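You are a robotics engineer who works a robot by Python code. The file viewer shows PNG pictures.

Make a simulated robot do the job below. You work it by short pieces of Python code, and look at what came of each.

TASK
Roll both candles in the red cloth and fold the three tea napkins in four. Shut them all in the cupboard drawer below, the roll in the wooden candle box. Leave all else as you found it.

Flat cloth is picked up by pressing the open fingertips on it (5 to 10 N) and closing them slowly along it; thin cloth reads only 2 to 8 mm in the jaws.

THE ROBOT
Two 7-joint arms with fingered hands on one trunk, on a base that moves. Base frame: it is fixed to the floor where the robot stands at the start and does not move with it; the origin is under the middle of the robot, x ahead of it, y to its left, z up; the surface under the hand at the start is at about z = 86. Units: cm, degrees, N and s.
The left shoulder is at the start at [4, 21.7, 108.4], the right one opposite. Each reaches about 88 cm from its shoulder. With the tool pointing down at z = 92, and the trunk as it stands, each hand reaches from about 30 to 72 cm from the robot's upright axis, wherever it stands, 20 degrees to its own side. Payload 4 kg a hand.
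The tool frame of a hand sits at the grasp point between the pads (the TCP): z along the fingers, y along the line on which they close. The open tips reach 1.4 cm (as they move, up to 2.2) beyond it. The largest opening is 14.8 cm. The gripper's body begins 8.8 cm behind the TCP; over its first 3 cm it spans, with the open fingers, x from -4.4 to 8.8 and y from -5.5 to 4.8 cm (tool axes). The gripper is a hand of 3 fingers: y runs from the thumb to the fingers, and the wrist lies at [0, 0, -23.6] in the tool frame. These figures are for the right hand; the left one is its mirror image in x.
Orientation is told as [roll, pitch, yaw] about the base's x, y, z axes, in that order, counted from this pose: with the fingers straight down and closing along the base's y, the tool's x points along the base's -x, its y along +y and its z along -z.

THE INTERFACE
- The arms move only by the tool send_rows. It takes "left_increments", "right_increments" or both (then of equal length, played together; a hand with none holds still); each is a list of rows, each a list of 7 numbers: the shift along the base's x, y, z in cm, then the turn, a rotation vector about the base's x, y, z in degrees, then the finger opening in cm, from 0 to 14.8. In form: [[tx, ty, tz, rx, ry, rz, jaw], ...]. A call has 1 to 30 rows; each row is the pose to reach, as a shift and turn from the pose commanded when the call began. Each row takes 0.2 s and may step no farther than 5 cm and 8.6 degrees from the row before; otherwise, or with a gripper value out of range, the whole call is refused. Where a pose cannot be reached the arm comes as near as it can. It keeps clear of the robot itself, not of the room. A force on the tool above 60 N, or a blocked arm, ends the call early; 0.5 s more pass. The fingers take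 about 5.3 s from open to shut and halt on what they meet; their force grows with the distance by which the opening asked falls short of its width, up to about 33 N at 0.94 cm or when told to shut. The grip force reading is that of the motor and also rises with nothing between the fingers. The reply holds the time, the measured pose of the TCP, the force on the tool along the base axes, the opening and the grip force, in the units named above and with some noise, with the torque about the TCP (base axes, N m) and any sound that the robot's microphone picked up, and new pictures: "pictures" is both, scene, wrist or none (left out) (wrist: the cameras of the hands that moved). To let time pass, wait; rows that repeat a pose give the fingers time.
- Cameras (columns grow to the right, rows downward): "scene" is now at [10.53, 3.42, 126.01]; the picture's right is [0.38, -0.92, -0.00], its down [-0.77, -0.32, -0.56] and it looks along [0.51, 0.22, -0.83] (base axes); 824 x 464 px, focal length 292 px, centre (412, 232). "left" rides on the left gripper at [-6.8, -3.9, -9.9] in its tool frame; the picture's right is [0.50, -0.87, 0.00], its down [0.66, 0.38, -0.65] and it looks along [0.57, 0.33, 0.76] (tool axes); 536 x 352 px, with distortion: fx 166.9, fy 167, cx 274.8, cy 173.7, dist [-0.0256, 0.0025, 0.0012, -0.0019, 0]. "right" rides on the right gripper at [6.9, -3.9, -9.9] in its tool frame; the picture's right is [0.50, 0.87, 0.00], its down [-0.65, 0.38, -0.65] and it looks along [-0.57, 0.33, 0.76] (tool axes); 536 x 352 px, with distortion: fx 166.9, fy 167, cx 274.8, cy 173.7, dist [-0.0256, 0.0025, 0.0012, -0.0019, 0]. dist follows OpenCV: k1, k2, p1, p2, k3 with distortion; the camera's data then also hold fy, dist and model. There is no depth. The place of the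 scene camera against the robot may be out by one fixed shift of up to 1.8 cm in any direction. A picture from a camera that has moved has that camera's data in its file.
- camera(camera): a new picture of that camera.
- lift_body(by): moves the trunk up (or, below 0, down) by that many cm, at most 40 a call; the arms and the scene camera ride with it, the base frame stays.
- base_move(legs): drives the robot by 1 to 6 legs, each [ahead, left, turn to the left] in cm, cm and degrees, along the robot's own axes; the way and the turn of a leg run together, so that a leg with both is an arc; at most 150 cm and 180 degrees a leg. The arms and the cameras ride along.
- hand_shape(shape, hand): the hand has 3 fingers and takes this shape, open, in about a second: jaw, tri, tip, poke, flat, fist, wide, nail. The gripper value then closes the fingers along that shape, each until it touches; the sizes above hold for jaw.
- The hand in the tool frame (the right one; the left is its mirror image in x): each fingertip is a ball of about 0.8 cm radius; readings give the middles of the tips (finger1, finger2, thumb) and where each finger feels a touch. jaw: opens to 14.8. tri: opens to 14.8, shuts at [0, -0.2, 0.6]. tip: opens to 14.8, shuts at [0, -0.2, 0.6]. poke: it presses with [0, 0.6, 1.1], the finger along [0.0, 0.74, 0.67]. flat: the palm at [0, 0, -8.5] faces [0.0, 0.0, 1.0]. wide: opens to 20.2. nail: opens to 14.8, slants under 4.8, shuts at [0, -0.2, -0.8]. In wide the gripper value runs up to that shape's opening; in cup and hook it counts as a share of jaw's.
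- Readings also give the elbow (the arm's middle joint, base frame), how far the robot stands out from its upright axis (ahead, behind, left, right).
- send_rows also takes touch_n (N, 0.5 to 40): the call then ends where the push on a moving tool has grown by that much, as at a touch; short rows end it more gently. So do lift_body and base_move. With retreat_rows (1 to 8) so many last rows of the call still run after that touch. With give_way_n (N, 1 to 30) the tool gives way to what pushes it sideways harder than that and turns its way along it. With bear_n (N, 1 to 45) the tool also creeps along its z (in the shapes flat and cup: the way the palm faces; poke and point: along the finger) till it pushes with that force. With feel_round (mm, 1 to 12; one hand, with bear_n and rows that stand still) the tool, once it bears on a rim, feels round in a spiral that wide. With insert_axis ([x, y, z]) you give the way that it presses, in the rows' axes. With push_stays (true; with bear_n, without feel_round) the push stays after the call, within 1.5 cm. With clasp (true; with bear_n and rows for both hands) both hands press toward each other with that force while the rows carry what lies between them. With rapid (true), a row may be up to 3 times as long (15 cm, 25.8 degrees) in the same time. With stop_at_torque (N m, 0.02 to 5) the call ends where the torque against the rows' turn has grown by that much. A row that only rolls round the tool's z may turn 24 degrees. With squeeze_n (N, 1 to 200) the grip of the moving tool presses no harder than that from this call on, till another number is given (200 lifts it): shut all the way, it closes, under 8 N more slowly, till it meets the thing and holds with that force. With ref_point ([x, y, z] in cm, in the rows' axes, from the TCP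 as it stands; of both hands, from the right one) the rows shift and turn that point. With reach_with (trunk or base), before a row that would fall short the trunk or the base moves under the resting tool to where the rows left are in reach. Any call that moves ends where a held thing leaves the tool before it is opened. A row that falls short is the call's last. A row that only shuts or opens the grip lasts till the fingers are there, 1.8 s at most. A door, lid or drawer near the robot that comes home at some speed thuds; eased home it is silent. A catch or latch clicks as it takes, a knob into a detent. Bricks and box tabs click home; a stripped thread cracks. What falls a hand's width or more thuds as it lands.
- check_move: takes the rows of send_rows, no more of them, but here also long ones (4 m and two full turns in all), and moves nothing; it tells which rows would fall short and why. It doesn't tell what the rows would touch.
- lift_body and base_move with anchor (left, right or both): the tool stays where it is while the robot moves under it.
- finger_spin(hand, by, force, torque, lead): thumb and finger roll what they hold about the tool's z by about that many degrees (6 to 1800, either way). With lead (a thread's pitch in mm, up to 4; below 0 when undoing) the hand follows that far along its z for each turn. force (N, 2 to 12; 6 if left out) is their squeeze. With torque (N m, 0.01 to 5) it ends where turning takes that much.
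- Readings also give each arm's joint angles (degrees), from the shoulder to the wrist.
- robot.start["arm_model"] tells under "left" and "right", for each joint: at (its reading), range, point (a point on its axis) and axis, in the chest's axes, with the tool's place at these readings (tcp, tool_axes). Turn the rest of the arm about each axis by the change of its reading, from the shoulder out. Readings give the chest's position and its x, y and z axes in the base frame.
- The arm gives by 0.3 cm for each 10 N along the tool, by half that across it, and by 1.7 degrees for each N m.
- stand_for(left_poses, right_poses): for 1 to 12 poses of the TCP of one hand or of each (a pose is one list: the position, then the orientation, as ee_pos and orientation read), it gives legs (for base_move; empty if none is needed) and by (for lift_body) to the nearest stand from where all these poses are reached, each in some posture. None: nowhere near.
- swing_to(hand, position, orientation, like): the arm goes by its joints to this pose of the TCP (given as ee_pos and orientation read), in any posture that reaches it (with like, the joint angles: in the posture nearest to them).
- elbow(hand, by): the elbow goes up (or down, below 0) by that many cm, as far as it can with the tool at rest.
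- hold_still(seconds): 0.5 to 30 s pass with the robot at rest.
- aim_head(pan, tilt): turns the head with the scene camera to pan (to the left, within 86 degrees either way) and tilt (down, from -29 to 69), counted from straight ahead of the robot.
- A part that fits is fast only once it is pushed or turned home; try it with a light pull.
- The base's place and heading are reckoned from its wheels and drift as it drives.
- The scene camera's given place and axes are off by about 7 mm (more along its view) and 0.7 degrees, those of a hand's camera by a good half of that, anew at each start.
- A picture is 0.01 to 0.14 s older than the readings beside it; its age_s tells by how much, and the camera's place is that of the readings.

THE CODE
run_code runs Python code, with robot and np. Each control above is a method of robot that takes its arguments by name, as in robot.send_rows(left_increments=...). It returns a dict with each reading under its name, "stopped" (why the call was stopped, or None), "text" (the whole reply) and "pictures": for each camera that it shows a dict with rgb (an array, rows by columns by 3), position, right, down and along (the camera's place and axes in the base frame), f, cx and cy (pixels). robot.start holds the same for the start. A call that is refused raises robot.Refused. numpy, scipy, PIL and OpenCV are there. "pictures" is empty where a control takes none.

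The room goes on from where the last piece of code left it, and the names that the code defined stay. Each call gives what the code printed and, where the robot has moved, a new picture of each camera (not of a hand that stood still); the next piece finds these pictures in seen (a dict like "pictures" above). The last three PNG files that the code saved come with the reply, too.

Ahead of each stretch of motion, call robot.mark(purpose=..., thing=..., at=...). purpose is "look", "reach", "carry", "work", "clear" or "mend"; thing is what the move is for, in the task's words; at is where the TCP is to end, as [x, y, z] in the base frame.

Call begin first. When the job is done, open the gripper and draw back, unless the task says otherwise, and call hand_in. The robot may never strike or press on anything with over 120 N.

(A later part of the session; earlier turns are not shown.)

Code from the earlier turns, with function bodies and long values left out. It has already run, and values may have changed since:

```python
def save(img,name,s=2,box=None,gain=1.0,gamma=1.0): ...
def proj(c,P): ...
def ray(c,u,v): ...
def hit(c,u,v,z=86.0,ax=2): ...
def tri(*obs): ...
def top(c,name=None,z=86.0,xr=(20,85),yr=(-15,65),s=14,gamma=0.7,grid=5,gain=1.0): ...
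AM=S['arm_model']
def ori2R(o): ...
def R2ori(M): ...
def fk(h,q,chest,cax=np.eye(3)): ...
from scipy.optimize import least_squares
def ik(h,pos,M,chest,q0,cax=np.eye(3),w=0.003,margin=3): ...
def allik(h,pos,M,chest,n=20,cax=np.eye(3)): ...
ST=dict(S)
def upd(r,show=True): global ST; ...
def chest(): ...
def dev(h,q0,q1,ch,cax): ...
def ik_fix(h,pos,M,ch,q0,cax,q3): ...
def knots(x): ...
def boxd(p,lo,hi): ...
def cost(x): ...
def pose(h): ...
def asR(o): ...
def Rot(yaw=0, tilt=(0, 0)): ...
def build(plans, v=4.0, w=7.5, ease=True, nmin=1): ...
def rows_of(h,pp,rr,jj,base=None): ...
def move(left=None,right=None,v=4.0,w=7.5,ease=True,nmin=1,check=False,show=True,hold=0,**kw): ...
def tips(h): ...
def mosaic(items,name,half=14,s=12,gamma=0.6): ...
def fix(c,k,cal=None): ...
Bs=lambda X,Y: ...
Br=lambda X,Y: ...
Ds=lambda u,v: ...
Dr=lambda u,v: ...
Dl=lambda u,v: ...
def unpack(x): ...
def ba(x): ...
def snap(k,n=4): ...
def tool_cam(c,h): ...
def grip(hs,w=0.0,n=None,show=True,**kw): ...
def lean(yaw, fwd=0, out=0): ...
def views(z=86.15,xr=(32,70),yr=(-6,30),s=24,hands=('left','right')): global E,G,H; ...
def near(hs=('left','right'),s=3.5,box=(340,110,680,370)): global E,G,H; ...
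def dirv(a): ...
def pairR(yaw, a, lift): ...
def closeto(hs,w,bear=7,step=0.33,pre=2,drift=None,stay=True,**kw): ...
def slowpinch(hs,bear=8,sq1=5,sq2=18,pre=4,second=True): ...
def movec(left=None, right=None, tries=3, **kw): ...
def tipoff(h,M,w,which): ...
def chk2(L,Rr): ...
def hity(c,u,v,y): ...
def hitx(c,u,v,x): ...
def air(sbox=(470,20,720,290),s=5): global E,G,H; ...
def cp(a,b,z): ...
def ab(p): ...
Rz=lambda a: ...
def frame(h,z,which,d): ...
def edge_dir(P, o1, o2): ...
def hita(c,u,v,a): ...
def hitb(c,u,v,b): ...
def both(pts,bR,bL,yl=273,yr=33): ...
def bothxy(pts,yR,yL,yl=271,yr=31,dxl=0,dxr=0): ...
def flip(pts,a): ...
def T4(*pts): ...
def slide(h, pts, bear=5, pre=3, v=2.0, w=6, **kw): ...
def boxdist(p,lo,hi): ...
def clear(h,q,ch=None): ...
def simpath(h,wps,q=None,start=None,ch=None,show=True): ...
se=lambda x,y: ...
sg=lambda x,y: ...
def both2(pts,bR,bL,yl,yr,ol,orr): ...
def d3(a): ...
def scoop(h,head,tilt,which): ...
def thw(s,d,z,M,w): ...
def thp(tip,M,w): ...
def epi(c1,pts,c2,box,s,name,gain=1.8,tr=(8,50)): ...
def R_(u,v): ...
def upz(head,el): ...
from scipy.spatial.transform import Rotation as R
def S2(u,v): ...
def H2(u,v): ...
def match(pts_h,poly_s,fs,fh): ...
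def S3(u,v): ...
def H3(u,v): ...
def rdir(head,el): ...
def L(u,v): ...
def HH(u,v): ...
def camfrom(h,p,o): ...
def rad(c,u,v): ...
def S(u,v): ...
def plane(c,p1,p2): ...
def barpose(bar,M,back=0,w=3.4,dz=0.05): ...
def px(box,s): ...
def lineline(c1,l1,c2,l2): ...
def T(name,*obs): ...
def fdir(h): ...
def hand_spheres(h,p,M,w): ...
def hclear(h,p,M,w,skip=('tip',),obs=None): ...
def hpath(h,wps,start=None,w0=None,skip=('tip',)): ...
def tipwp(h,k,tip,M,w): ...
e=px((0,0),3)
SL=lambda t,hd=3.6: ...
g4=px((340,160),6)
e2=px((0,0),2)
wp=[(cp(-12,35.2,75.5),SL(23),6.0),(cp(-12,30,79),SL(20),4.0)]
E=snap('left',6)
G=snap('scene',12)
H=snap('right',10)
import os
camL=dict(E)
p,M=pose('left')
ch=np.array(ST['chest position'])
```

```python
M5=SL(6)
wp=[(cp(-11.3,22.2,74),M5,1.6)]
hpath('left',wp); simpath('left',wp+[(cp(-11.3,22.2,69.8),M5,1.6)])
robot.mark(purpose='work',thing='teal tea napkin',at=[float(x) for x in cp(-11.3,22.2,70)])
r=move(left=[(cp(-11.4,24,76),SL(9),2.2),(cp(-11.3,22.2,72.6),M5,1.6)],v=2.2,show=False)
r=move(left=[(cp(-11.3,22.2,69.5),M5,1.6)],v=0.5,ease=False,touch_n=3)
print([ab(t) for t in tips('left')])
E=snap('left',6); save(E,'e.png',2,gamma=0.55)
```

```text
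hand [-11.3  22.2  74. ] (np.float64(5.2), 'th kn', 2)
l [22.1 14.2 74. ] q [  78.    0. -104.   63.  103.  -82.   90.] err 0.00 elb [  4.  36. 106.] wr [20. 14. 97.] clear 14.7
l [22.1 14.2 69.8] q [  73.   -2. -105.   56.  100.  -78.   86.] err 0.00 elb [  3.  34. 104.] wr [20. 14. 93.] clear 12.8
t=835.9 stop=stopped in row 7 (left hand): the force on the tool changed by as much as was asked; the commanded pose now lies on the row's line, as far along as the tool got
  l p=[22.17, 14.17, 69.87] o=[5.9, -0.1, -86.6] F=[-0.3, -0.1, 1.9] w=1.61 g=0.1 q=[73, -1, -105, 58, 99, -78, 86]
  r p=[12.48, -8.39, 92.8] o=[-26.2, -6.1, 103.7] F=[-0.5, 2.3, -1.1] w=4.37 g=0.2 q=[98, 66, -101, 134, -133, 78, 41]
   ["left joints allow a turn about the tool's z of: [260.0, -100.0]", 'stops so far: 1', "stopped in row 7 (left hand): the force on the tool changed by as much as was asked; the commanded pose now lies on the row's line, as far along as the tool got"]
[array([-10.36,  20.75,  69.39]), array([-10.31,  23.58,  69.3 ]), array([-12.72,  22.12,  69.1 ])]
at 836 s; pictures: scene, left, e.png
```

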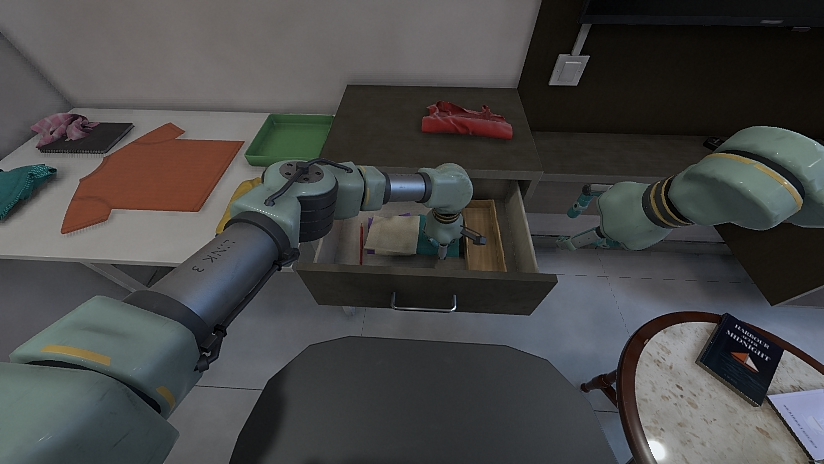

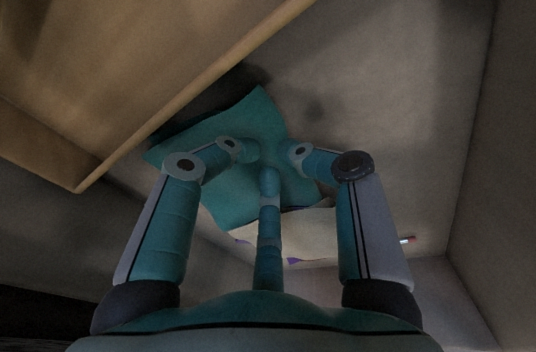

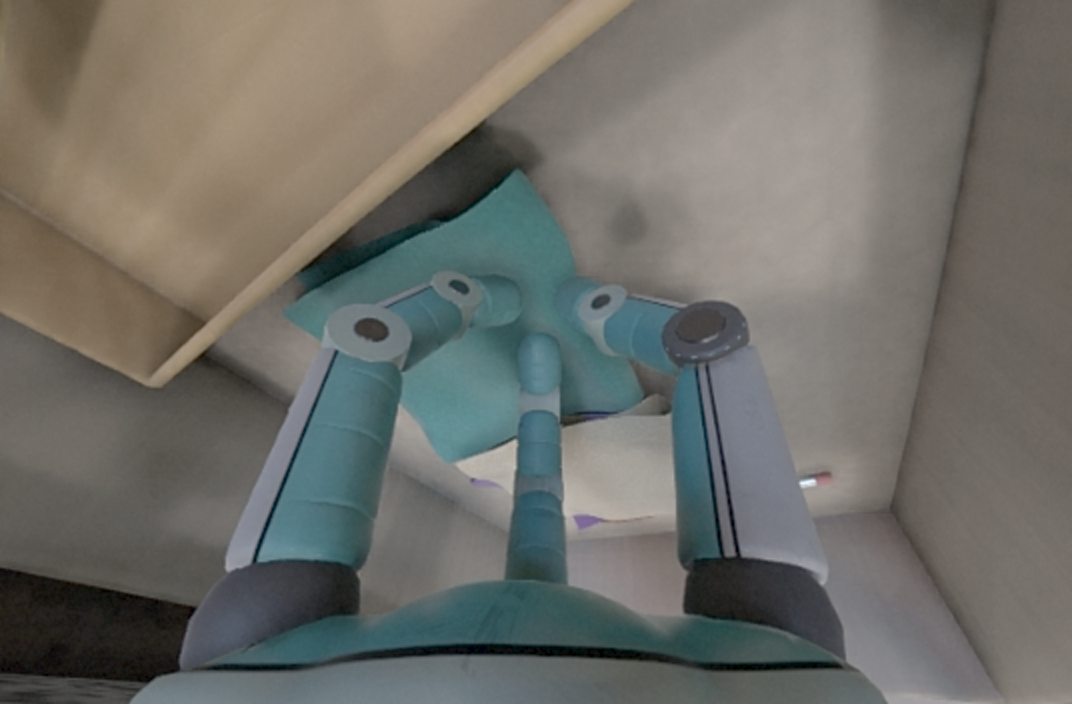

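```python
wL=[(cp(-11.4,22.5,76),SL(6),2.5),(cp(-11.5,29,88),lean(235,8,4),5),(cp(-10.5,38,94),lean(170,10,10),8),(cp(-10,42,95),lean(125,12,14),10)]
p0,M0=pose('right'); Mk=lean(93.6,35,0)
wR=[(p0+[0,0,0.5],M0,4.4),(cp(-17,1.5,95),lean(98,28,-6),5),(cp(-7,9,97),lean(95,32,-2),6),(cp(-1,15,97),Mk,6)]
q=simpath('left',wL); hpath('left',wL); simpath('right',wR); hpath('right',wR)
rc=move(left=wL,right=wR,check=True)
# left arm, from the stand 10 cm ahead: fork and placing
c=np.array(ST['chest position'])+10*d3(3.9)
w2=[(cp(3,24,95),lean(93.6,22,0),10),(cp(2,17.5,87.5),lean(93.6,23,0),10),(cp(0,17.5,87.3),lean(93.6,48,0),4),(cp(-11,16,90),lean(60,35,10),4),(cp(-12,14,80),lean(5,0,20),4),(cp(-10,11,71),lean(5,0,20),4)]
simpath('left',w2,q=q,start=(wL[-1][0]+10*d3(3.9),wL[-1][1]),ch=c); hpath('left',w2,start=(wL[-1][0]+10*d3(3.9),wL[-1][1]),w0=10)
```

```text
l [22.  14.5 76. ] q [  80.    1. -104.   66.  105.  -83.   92.] err 0.00 elb [  5.  36. 108.] wr [20. 14. 99.] clear 13.8
l [21.5 21.  88. ] q [ 90.  17. -96.  86. 112. -92.  58.] err 0.00 elb [  4.  46. 114.] wr [ 18.  22. 111.] clear 17.2
l [22.  30.1 94. ] q [  87.   32.  -82.   92.  115. -100.  -14.] err 0.00 elb [ -0.  55. 114.] wr [ 18.  34. 117.] clear 24.9
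l [22.3 34.1 95. ] q [  81.   38.  -71.   94.  115. -103.  -65.] err 0.00 elb [ -3.  58. 111.] wr [ 17.  40. 117.] clear 29.1
   hand [-11.4  22.5  76. ] (np.float64(2.7), 'th mid', 5)
   hand [-11.5  29.   88. ] (np.float64(6.3), 'th kn', 2)
   hand [-10.5  38.   94. ] (np.float64(7.7), 'f2 mid', 0)
   hand [-10.  42.  95.] (np.float64(10.8), 'th mid', 0)
r [12.5 -8.4 93.3] q [  99.   66. -101.  133. -133.   79.   41.] err 0.00 elb [ -9. -38. 117.] wr [  3. -13. 114.] clear 26.7
r [17.5 -6.8 95. ] q [ 100.   58. -101.  126. -136.   83.   44.] err 0.00 elb [ -5. -35. 118.] wr [  7. -10. 116.] clear 27.5
r [27.1  1.3 97. ] q [ 100.   38. -100.  106. -138.   85.   47.] err 0.00 elb [  3. -25. 119.] wr [ 15.  -0. 117.] clear 28.4
r [32.8  7.6 97. ] q [  98.   25. -100.   91. -140.   84.   48.] err 0.00 elb [  6. -18. 119.] wr [ 19.   7. 116.] clear 28.2
   hand [-22.15   0.15  93.3 ] (np.float64(9.9), 'f2 mid', 2)
   hand [-17.    1.5  95. ] (np.float64(10.5), 'f2 mid', 2)
   hand [-7.  9. 97.] (np.float64(13.1), 'f2 mid', 2)
   hand [-1. 15. 97.] (np.float64(10.6), 'f1 mid', 0)
24 rows: every row is in reach
left fingertips at the last pose, as now bent (base frame): [[20.9, 34.7, 93.9], [22.4, 32.4, 94.8], [23.7, 34.9, 94.5]]
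right fingertips at the last pose, as now bent (base frame): [[32.0, 5.1, 95.7], [31.7, 10.3, 95.7], [35.6, 8.0, 98.3]]
l [36.3 16.8 95. ] q [  87.    8.  -80.   81.  100. -111.  -73.] err 0.00 elb [ 15.  41. 113.] wr [ 27.  16. 117.] clear 26.0
l [35.6 10.3 87.5] q [  79.   -2.  -84.   74.   89. -105.  -72.] err 0.00 elb [ 15.  35. 108.] wr [ 26.  10. 109.] clear 18.8
l [33.6 10.2 87.3] q [  75.    1.  -93.   96.   63. -112.  -48.] err 0.00 elb [ 14.  37. 105.] wr [ 16.   9. 103.] clear 18.7
l [22.7  8.1 90. ] q [  82.    4.  -93.  115.   82. -112.  -69.] err 0.00 elb [ 15.  39. 110.] wr [  9.  11. 109.] clear 20.2
l [21.8  6.  80. ] q [  69.    7.  -84.   90.   98.  -87. -163.] err 0.00 elb [ 13.  41. 102.] wr [ 21.  14. 102.] clear 16.4
l [24.   3.1 71. ] q [  67.    0.  -97.   76.   90.  -69. -169.] err 1.85 elb [ 12.  36. 100.] wr [22. 11. 94.] clear 12.3
   hand [ 3. 24. 95.] (np.float64(8.1), 'f1 mid', 0)
   hand [ 2.  17.5 87.5] (np.float64(1.5), 'f1 mid', 0)
   hand [-0.  17.5 87.3] (np.float64(1.5), 'f1 mid', 0)
   hand [-11.  16.  90.] (np.float64(3.0), 'f1 mid', 0)
   hand [-12.  14.  80.] (np.float64(5.2), 'cam', 0)
   hand [-10.  11.  71.] (np.float64(0.9), 'cam', 0)
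at 836 s; pictures: scene
```

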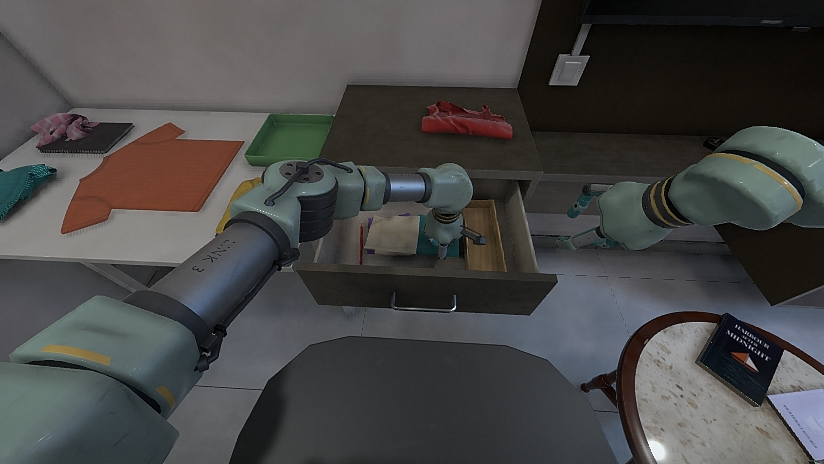

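```python
def sweep(h,pos,M,q0,c,cax=None,el=(0,)):
    cax=np.array(chest()[1]) if cax is None else cax; out=[]
    rg=np.array(AM[h]['range'],float); rg[6]=[-400,400]
    for q3 in (-140,-125,-110,-95,-80,-65,-50):
        def f(q):
            p,Tm,_,_=fk(h,q,c,cax); return np.r_[p-pos,R.from_matrix(Tm@M.T).as_rotvec()*30,0.3*(q[2]-q3)]
        r_=least_squares(f,np.clip(q0,rg[:,0]+2.1,rg[:,1]-2.1),bounds=(rg[:,0]+2,rg[:,1]-2))
        if np.linalg.norm(r_.fun[:6])<0.1: out.append((q3,int(r_.x[4]),int(r_.x[6]),float(clear(h,r_.x,c))))
    return out
q0=np.array([67,0,-97,76,90,-69,-169.])
for turn in (0,-8):
    cax=(Rz(turn)@np.array(chest()[1]).T).T
    for out in (0,10,20,30):
        print(turn,out,sweep('left',cp(-10,11.3,71),lean(5,0,out),q0,c,cax))
print('P180'); 
for out in (0,-10,-20): print(out,sweep('left',cp(-10,11.5,71),lean(185,0,out),np.array([70,0,-97,60,100,-90,0.]),c))
print('right fork')
for f in (25,40,50): print(f,sweep('right',cp(0.5,17.5,87.3),lean(93.6,f,0),np.array([89,22,-101,88,-151,79,56.]),c))
print('right place')
for out in (0,10,20): print(out,sweep('right',cp(-10,11.3,71),lean(5,0,out),np.array([75,22,-101,88,-110,90,-40.]),c))
```

```text
0 0 [(-125, 122, -176, 10.7), (-110, 109, -171, 10.7), (-95, 99, -168, 10.7), (-80, 89, -168, 10.7), (-65, 78, -169, 10.7), (-50, 66, -173, 9.3)]
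0 10 [(-140, 133, -189, 10.6), (-125, 116, -179, 10.6), (-110, 105, -174, 10.6), (-95, 96, -172, 10.6), (-80, 88, -171, 10.6), (-65, 80, -172, 10.3), (-50, 70, -176, 7.6)]
0 20 [(-140, 131, -198, 10.5), (-125, 112, -184, 10.5), (-110, 101, -179, 10.5), (-95, 94, -177, 10.5), (-80, 87, -177, 10.5), (-65, 80, -178, 9.0), (-50, 73, -181, 6.1)]
0 30 [(-140, 139, -215, 10.3), (-125, 111, -194, 10.3), (-110, 100, -187, 10.3), (-95, 93, -185, 10.3), (-80, 87, -185, 10.3), (-65, 82, -186, 7.7), (-50, 76, -189, 4.7)]
-8 0 [(-140, 130, -177, 9.3), (-125, 117, -168, 9.3), (-110, 107, -163, 9.3), (-95, 99, -160, 9.3), (-80, 92, -159, 9.3), (-65, 84, -159, 9.3), (-50, 74, -162, 8.0)]
-8 10 [(-140, 123, -180, 9.6), (-125, 110, -170, 9.6), (-110, 101, -166, 9.6), (-95, 95, -164, 9.6), (-80, 89, -164, 9.6), (-65, 83, -164, 9.6), (-50, 75, -167, 6.5)]
-8 20 [(-140, 116, -183, 9.8), (-125, 102, -173, 9.8), (-110, 95, -170, 9.8), (-95, 90, -169, 9.8), (-80, 86, -170, 9.8), (-65, 81, -171, 8.7), (-50, 76, -174, 5.4)]
-8 30 [(-140, 112, -191, 10.1), (-125, 97, -179, 10.1), (-110, 91, -177, 10.1), (-95, 88, -177, 10.1), (-80, 84, -178, 10.1), (-65, 81, -180, 7.6), (-50, 77, -182, 4.3)]
P180
0 [(-125, 121, 3, 10.7), (-110, 109, 8, 10.7), (-95, 99, 11, 10.7), (-80, 89, 12, 10.7), (-65, 79, 10, 10.7), (-50, 66, 7, 9.2)]
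-10 []
-20 []
right fork
25 [(-140, -115, 83, 19.1), (-125, -126, 73, 19.1), (-110, -137, 62, 19.1), (-95, -148, 51, 19.1), (-80, -161, 38, 19.1)]
40 [(-140, -151, 107, 18.9), (-125, -156, 89, 18.9)]
50 []
right place
0 [(-140, -101, 150, 10.7), (-125, -114, 144, 10.7), (-110, -126, 137, 10.7), (-95, -137, 129, 10.7), (-80, -149, 119, 10.7)]
10 [(-140, -105, 151, 10.7), (-125, -119, 145, 10.7), (-110, -133, 136, 10.7), (-95, -147, 126, 10.7)]
20 [(-140, -108, 150, 10.5), (-125, -124, 143, 10.5), (-110, -140, 133, 10.5), (-95, -158, 121, 10.5)]
at 836 s; pictures: none, as the robot has not moved
```

```python
wL=[(cp(-11.4,22.5,76),SL(6),2.5),(cp(-11.5,28,87),lean(250,10,3),4.5),(cp(-12,36,93),lean(220,18,6),7),(cp(-12,40,94),lean(200,22,8),9)]
q=simpath('left',wL); hpath('left',wL)
w2=[(cp(3,24,95),lean(213.6,22,0),10),(cp(2,17.5,87.5),lean(213.6,23,0),10),(cp(0,17.5,87.3),lean(213.6,50,0),4),(cp(-11,16,90),lean(180,35,10),4),(cp(-12,14,80),lean(125,0,20),4),(cp(-10,11,71),lean(125,0,20),4)]
simpath('left',w2,q=q,start=(wL[-1][0]+10*d3(3.9),wL[-1][1]),ch=c); hpath('left',w2,start=(wL[-1][0]+10*d3(3.9),wL[-1][1]),w0=10)
rc=move(left=wL,right=wR,check=True)
if 'every row' in rc['text']:
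    robot.mark(purpose='reach',thing='roll of candles in the red cloth',at=[float(x) for x in cp(21,17,89.5)])
    r=move(left=wL,right=wR,v=3.2)
    G=snap('scene',6);H=snap('right',6)
    save(G,'g.png',6,box=(340,160,530,290),gamma=0.55); save(H,'h.png',3,gamma=0.6)
```

```text
l [22.  14.5 76. ] q [  80.    1. -104.   66.  105.  -83.   92.] err 0.00 elb [  5.  36. 108.] wr [20. 14. 99.] clear 13.8
l [21.6 20.  87. ] q [ 91.  15. -99.  87. 109. -89.  75.] err 0.00 elb [  4.  45. 115.] wr [ 17.  21. 110.] clear 17.1
l [20.6 28.  93. ] q [ 93.  32. -94. 103. 104. -90.  46.] err 0.00 elb [  0.  55. 117.] wr [ 13.  30. 115.] clear 25.2
l [20.4 32.  94. ] q [ 91.  39. -90. 109. 100. -89.  23.] err 0.00 elb [ -3.  59. 116.] wr [ 11.  35. 116.] clear 28.4
   hand [-11.4  22.5  76. ] (np.float64(2.7), 'th mid', 5)
   hand [-11.5  28.   87. ] (np.float64(6.3), 'th kn', 2)
   hand [-12.  36.  93.] (np.float64(8.1), 'f2 mid', 0)
   hand [-12.  40.  94.] (np.float64(11.7), 'f2 mid', 0)
l [36.3 16.8 95. ] q [ 96.   8. -96.  81. 104. -96.  44.] err 0.00 elb [ 15.  41. 118.] wr [ 27.  16. 117.] clear 25.9
l [35.6 10.3 87.5] q [ 88.  -2. -99.  74.  95. -91.  47.] err 0.00 elb [ 15.  35. 113.] wr [ 26.  10. 109.] clear 18.8
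l [33.6 10.2 87.3] q [  86.   -1. -109.   96.   66. -102.   81.] err 0.00 elb [ 15.  36. 111.] wr [ 16.   9. 102.] clear 18.7
l [22.7  8.1 90. ] q [  95.    2. -106.  115.   80.  -96.   54.] err 0.00 elb [ 15.  38. 117.] wr [  9.  11. 109.] clear 19.7
l [21.8  6.  80. ] q [ 79.   7. -99.  90. 101. -70. -45.] err 0.00 elb [ 14.  41. 108.] wr [ 21.  14. 102.] clear 16.4
l [24.   3.1 71. ] q [  69.   -1. -100.   71.   96.  -65.  -58.] err 0.00 elb [ 13.  36. 101.] wr [24. 11. 93.] clear 10.5
   hand [ 3. 24. 95.] (np.float64(7.9), 'th mid', 0)
   hand [ 2.  17.5 87.5] (np.float64(1.5), 'f1 mid', 0)
   hand [-0.  17.5 87.3] (np.float64(1.5), 'f1 mid', 0)
   hand [-11.  16.  90.] (np.float64(3.0), 'th mid', 0)
   hand [-12.  14.  80.] (np.float64(6.1), 'f1 kn', 2)
   hand [-10.  11.  71.] (np.float64(2.3), 'f2 kn', 3)
14 rows: every row is in reach
left fingertips at the last pose, as now bent (base frame): [[19.5, 30.7, 93.1], [22.0, 31.7, 94.0], [20.1, 33.4, 93.0]]
right fingertips at the last pose, as now bent (base frame): [[32.0, 5.1, 95.7], [31.7, 10.3, 95.7], [35.6, 8.0, 98.3]]
t=840.0 stop=None
  l p=[20.34, 32.16, 94.01] o=[14.7, 18.9, -158.9] F=[1.1, -0.4, 0.5] w=9.0 g=0.0 q=[91, 39, -89, 110, 99, -89, 24]
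  r p=[32.7, 7.76, 97.06] o=[-35.1, 0.5, 93.6] F=[0.0, 2.9, -1.0] w=5.71 g=0.0 q=[98, 25, -99, 92, -141, 85, 48]
   ["left joints allow a turn about the tool's z of: [200.0, -150.0]", "right joints allow a turn about the tool's z of: [140.0, -240.0]", 'stops so far: 1']
at 840 s; pictures: scene, right, left, g.png, h.png
```

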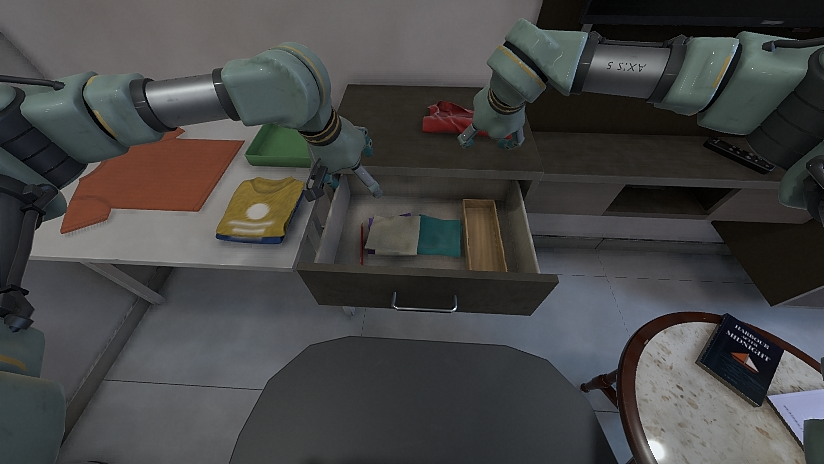

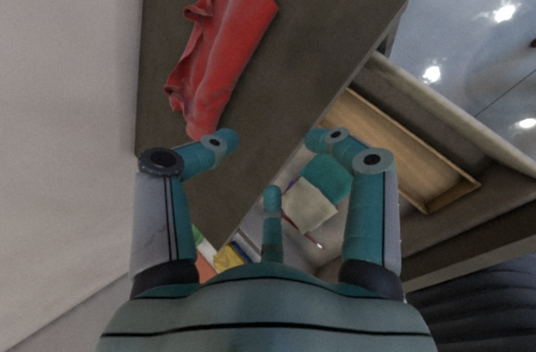

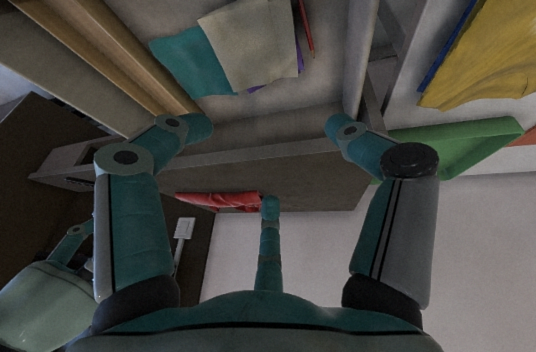

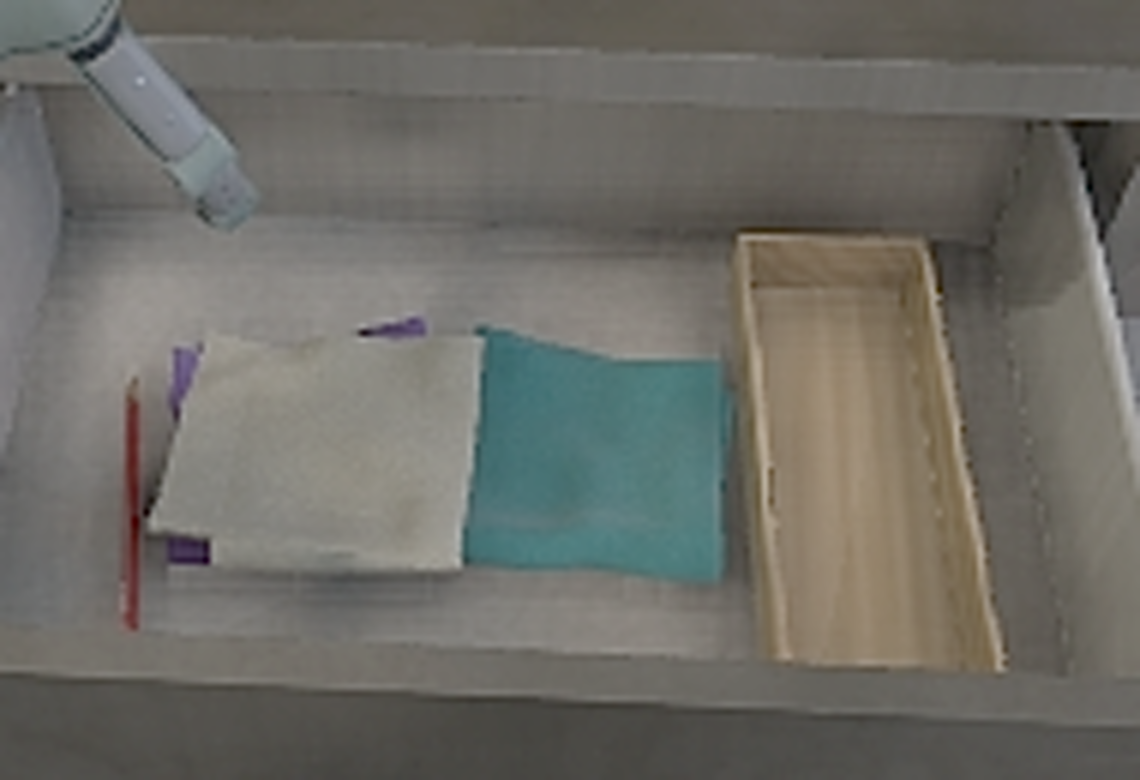

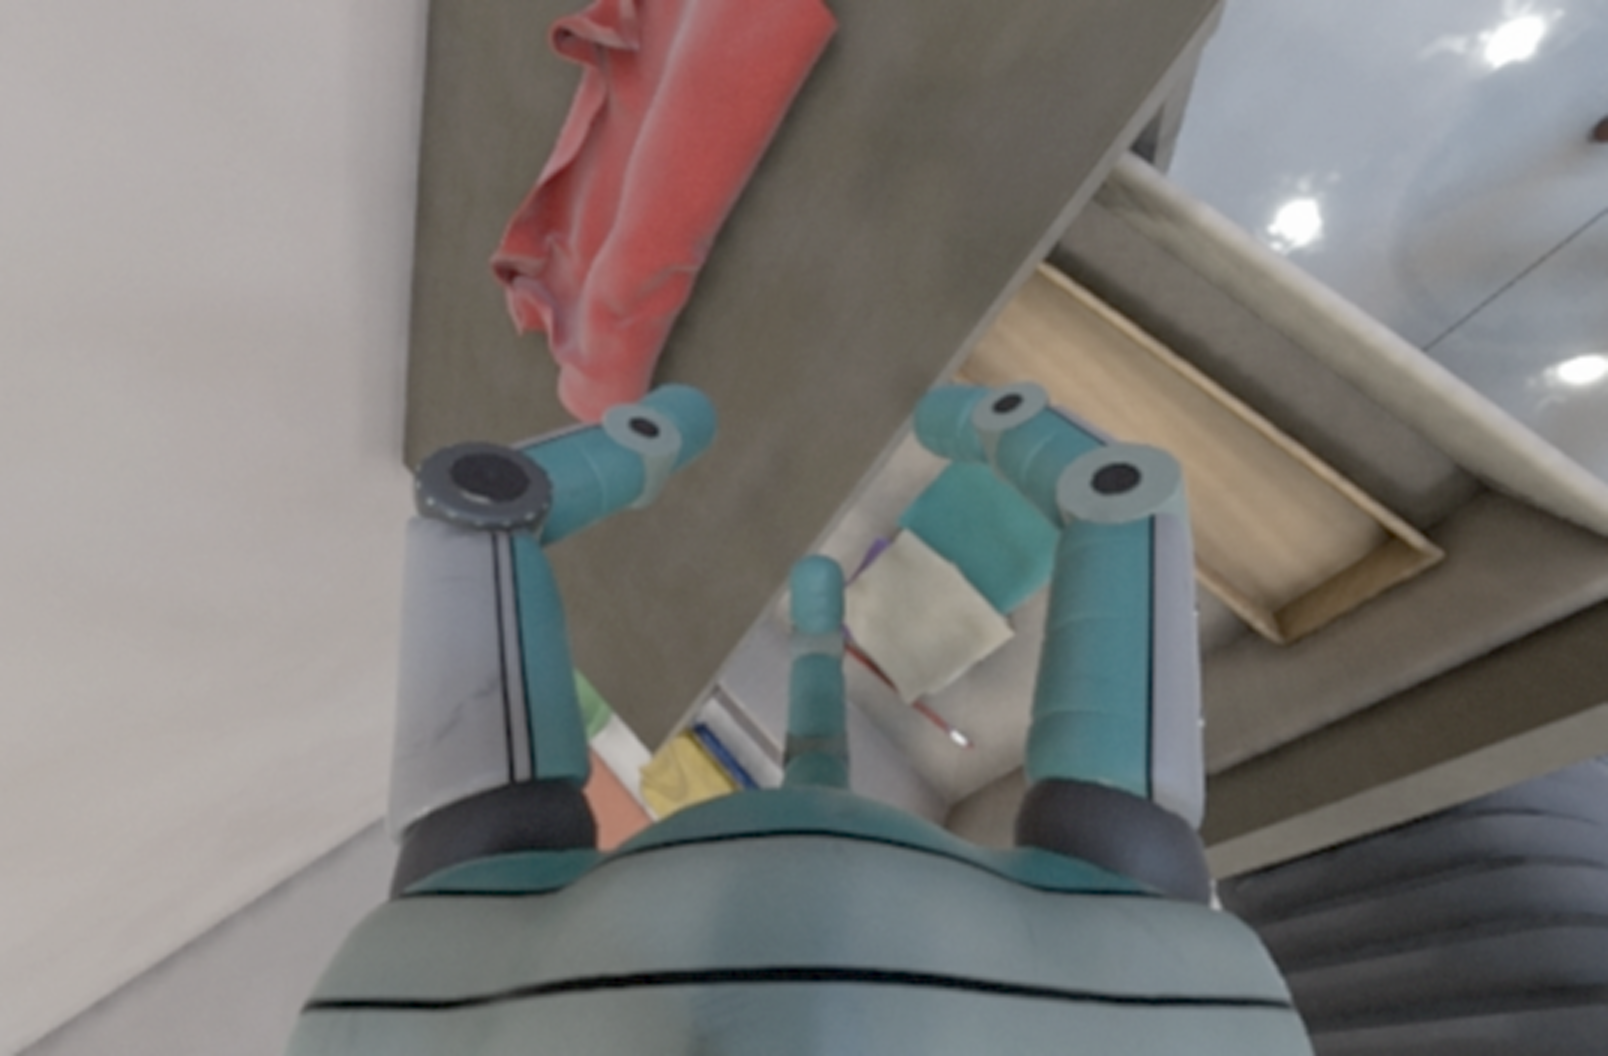

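```python
Ha=snap('right',8); Ga=snap('scene',8); Ea=snap('left',8)
print('box near corners',[ab(hit(Ha,*e(*q),71.6)) for q in ((1445,555),(1283,645),(1040,265),(1198,580))])
robot.mark(purpose='reach',thing='roll of candles in the red cloth',at=[float(x) for x in pose('right')[0]+9.8*d3(3.9)])
r=upd(robot.base_move(legs=[[9.8,0,0]])); print(ST['robot x, y, heading'],ST['chest position'])
G=snap('scene',8);H=snap('right',8);E=snap('left',8)
save(H,'h.png',3,gamma=0.6); save(E,'e.png',3,gamma=0.6); top(H,'t.png',z=87.5,xr=(32,66),yr=(-10,32),s=26,gamma=0.6)
```

```text
box near corners [array([-24.04,   6.49,  71.6 ]), array([-24.12,  15.35,  71.6 ]), array([ 2.8 ,  7.61, 71.6 ]), array([-18.01,  15.76,  71.6 ])]
t=842.3 stop=None
  l p=[29.8, 32.69, 93.96] o=[14.7, 18.9, -158.8] F=[0.6, -0.2, 1.0] w=9.0 g=0.1 q=[91, 39, -89, 110, 99, -89, 24]
  r p=[42.17, 8.39, 97.07] o=[-35.1, 0.5, 93.6] F=[-0.3, 3.3, -0.8] w=5.71 g=0.3 q=[98, 25, -99, 92, -141, 85, 48]
[-24.77, 14.7, 4.0] [-23.99, 15.12, 114.64]
at 842 s; pictures: scene, right, left, h.png, e.png, t.png
```

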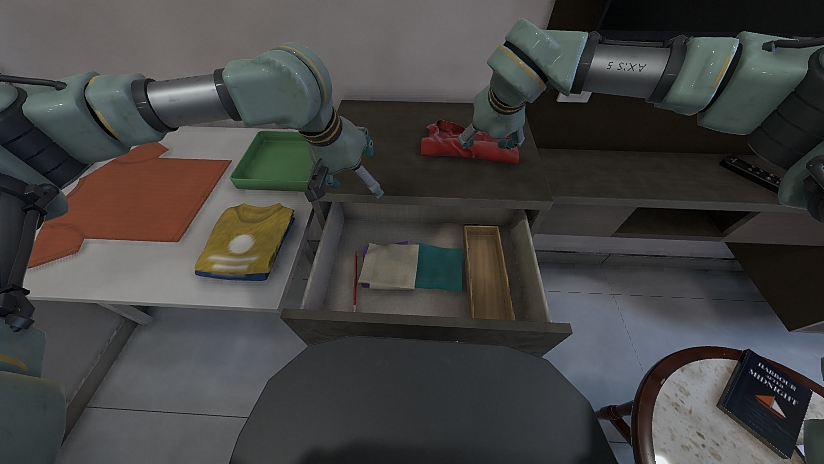

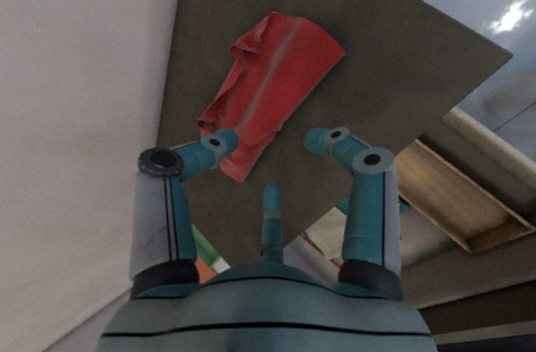

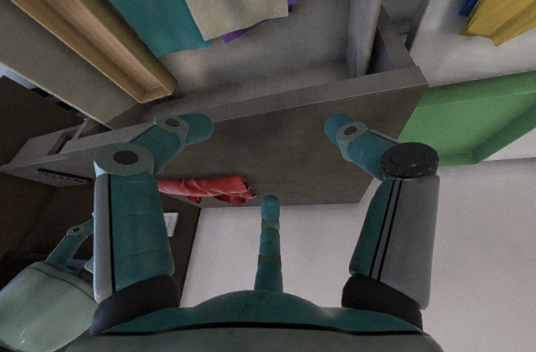

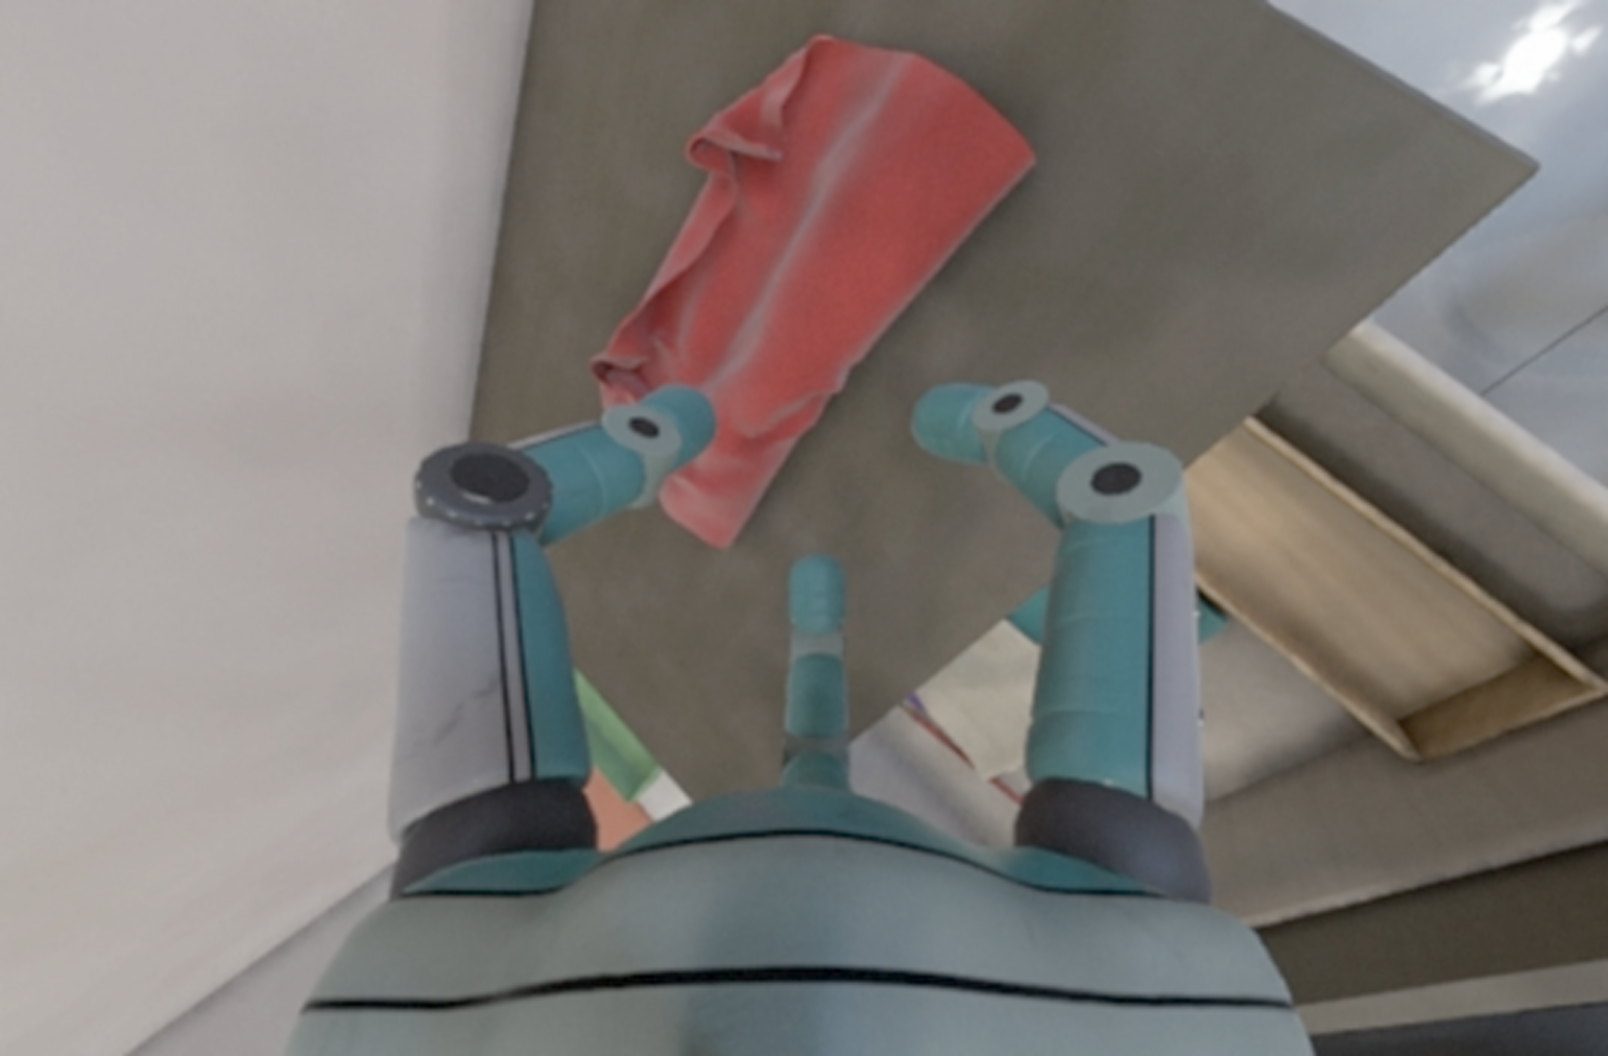

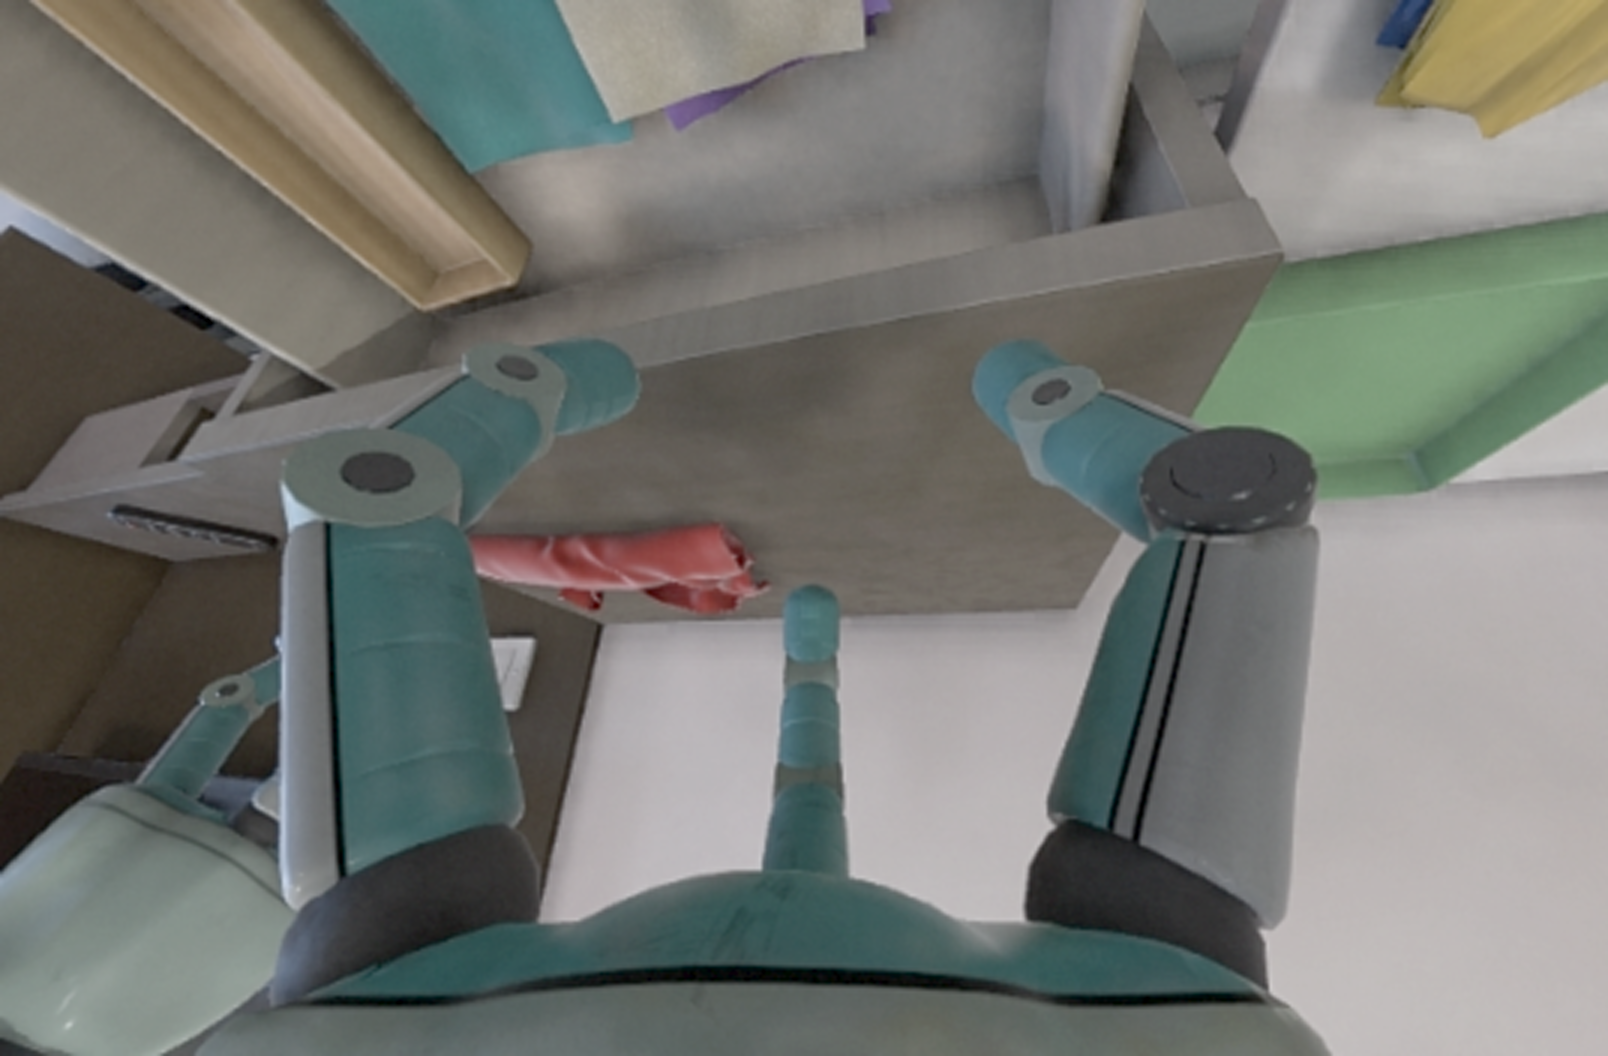

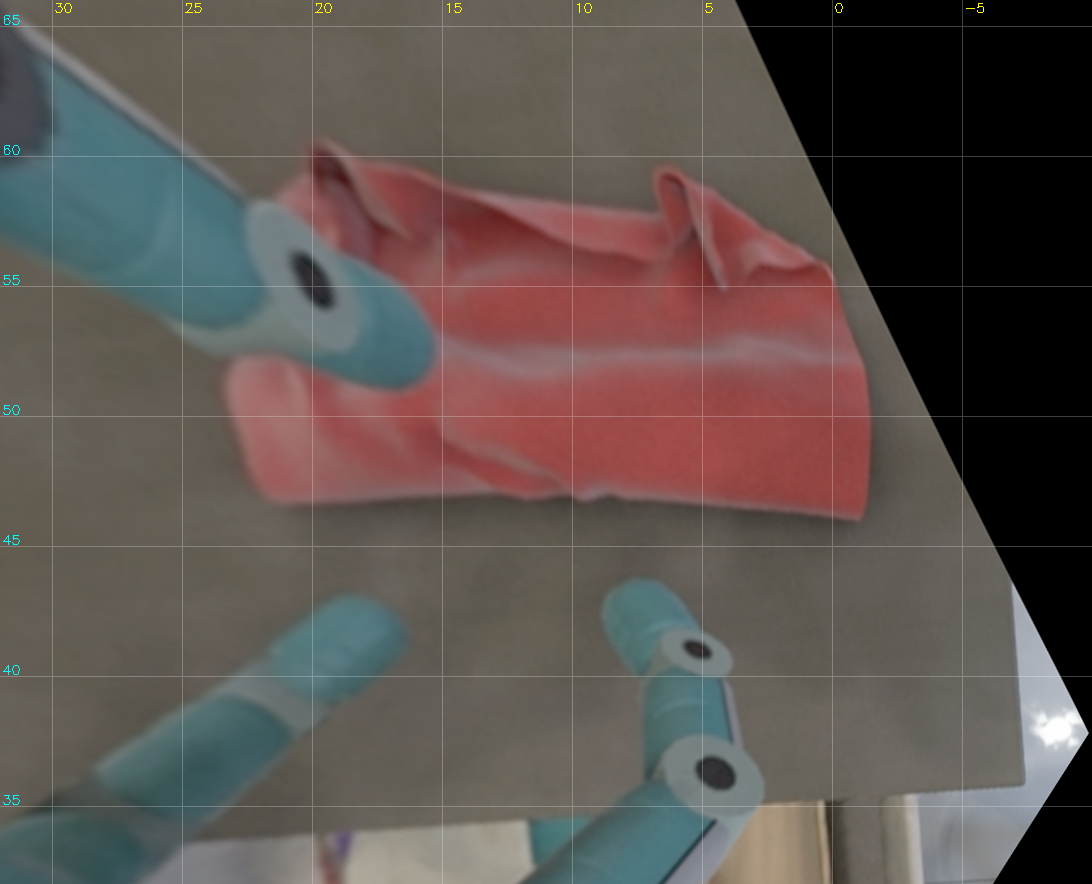

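```python
print('H',ab(H['position']),'E',ab(E['position']))
print('edge H',[ab(hit(H,*e(*q),86.1)) for q in ((1538,168),(1250,415),(1010,620),(855,742))])
print('edge E',[ab(hit(E,*e(*q),86.1)) for q in ((1282,252),(1000,297),(645,370),(190,460))])
T('near-left corner',(H,*e(724,548)),(E,*e(722,526)))
T('cone tip',(H,*e(690,155)),(E,*e(595,608)))
T('flap tip',(H,*e(595,368)),(E,*e(715,610)))
T('mid crease',(H,*e(855,360)),(E,*e(548,545)))
print('near side H z87.3',[ab(hit(H,*e(*q),87.3)) for q in ((1035,158),(950,255),(865,350),(790,450),(724,548))])
print('sheen z88.5',[ab(hit(H,*e(*q),88.5)) for q in ((900,62),(830,165),(780,275),(730,365))])
print('E top silhouette at a=16',[ab(hita(E,*e(*q),16)) for q in ((480,577),(550,588),(640,587),(700,580))])
print('E bottom silhouette z86.6',[ab(hit(E,*e(*q),86.6)) for q in ((480,535),(600,535),(720,526))])
save(E,'e.png',10,box=(150,160,270,220),gamma=0.6); save(H,'h.png',6,box=(185,0,365,190),gamma=0.8,gain=1.2)
```

```text
H [  5.74   8.05 107.98] E [-13.14  43.89 100.  ]
edge H [array([ 0.93, -0.68, 86.1 ]), array([ 0.74,  7.53, 86.1 ]), array([ 0.37, 19.63, 86.1 ]), array([ 0.29, 33.2 , 86.1 ])]
edge E [array([-0.62, 53.79, 86.1 ]), array([-0.69, 45.79, 86.1 ]), array([-0.22, 32.12, 86.1 ]), array([7.00e-02, 1.01e+00, 8.61e+01])]
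near-left corner [13.94 28.9  86.53] [0.28 0.28]
cone tip [23.59 12.05 88.88] [0.34 0.34]
flap tip [24.52 23.53 89.27] [0.45 0.45]
mid crease [13.55 15.   86.82] [0.03 0.03]
near side H z87.3 [array([11.87,  5.52, 87.3 ]), array([12.43,  9.36, 87.3 ]), array([13.2 , 14.21, 87.3 ]), array([13.66, 20.45, 87.3 ]), array([13.88, 28.45, 87.3 ])]
sheen z88.5 [array([17.32,  5.64, 88.5 ]), array([17.97,  9.37, 88.5 ]), array([17.8 , 13.78, 88.5 ]), array([18.07, 18.58, 88.5 ])]
E top silhouette at a=16 [array([16.  ,  6.45, 88.03]), array([16.  , 13.83, 89.26]), array([16.  , 21.76, 89.52]), array([16.  , 26.45, 89.22])]
E bottom silhouette z86.6 [array([11.58, 10.72, 86.6 ]), array([13.14, 19.79, 86.6 ]), array([13.26, 28.93, 86.6 ])]
at 842 s; pictures: e.png, h.png
```

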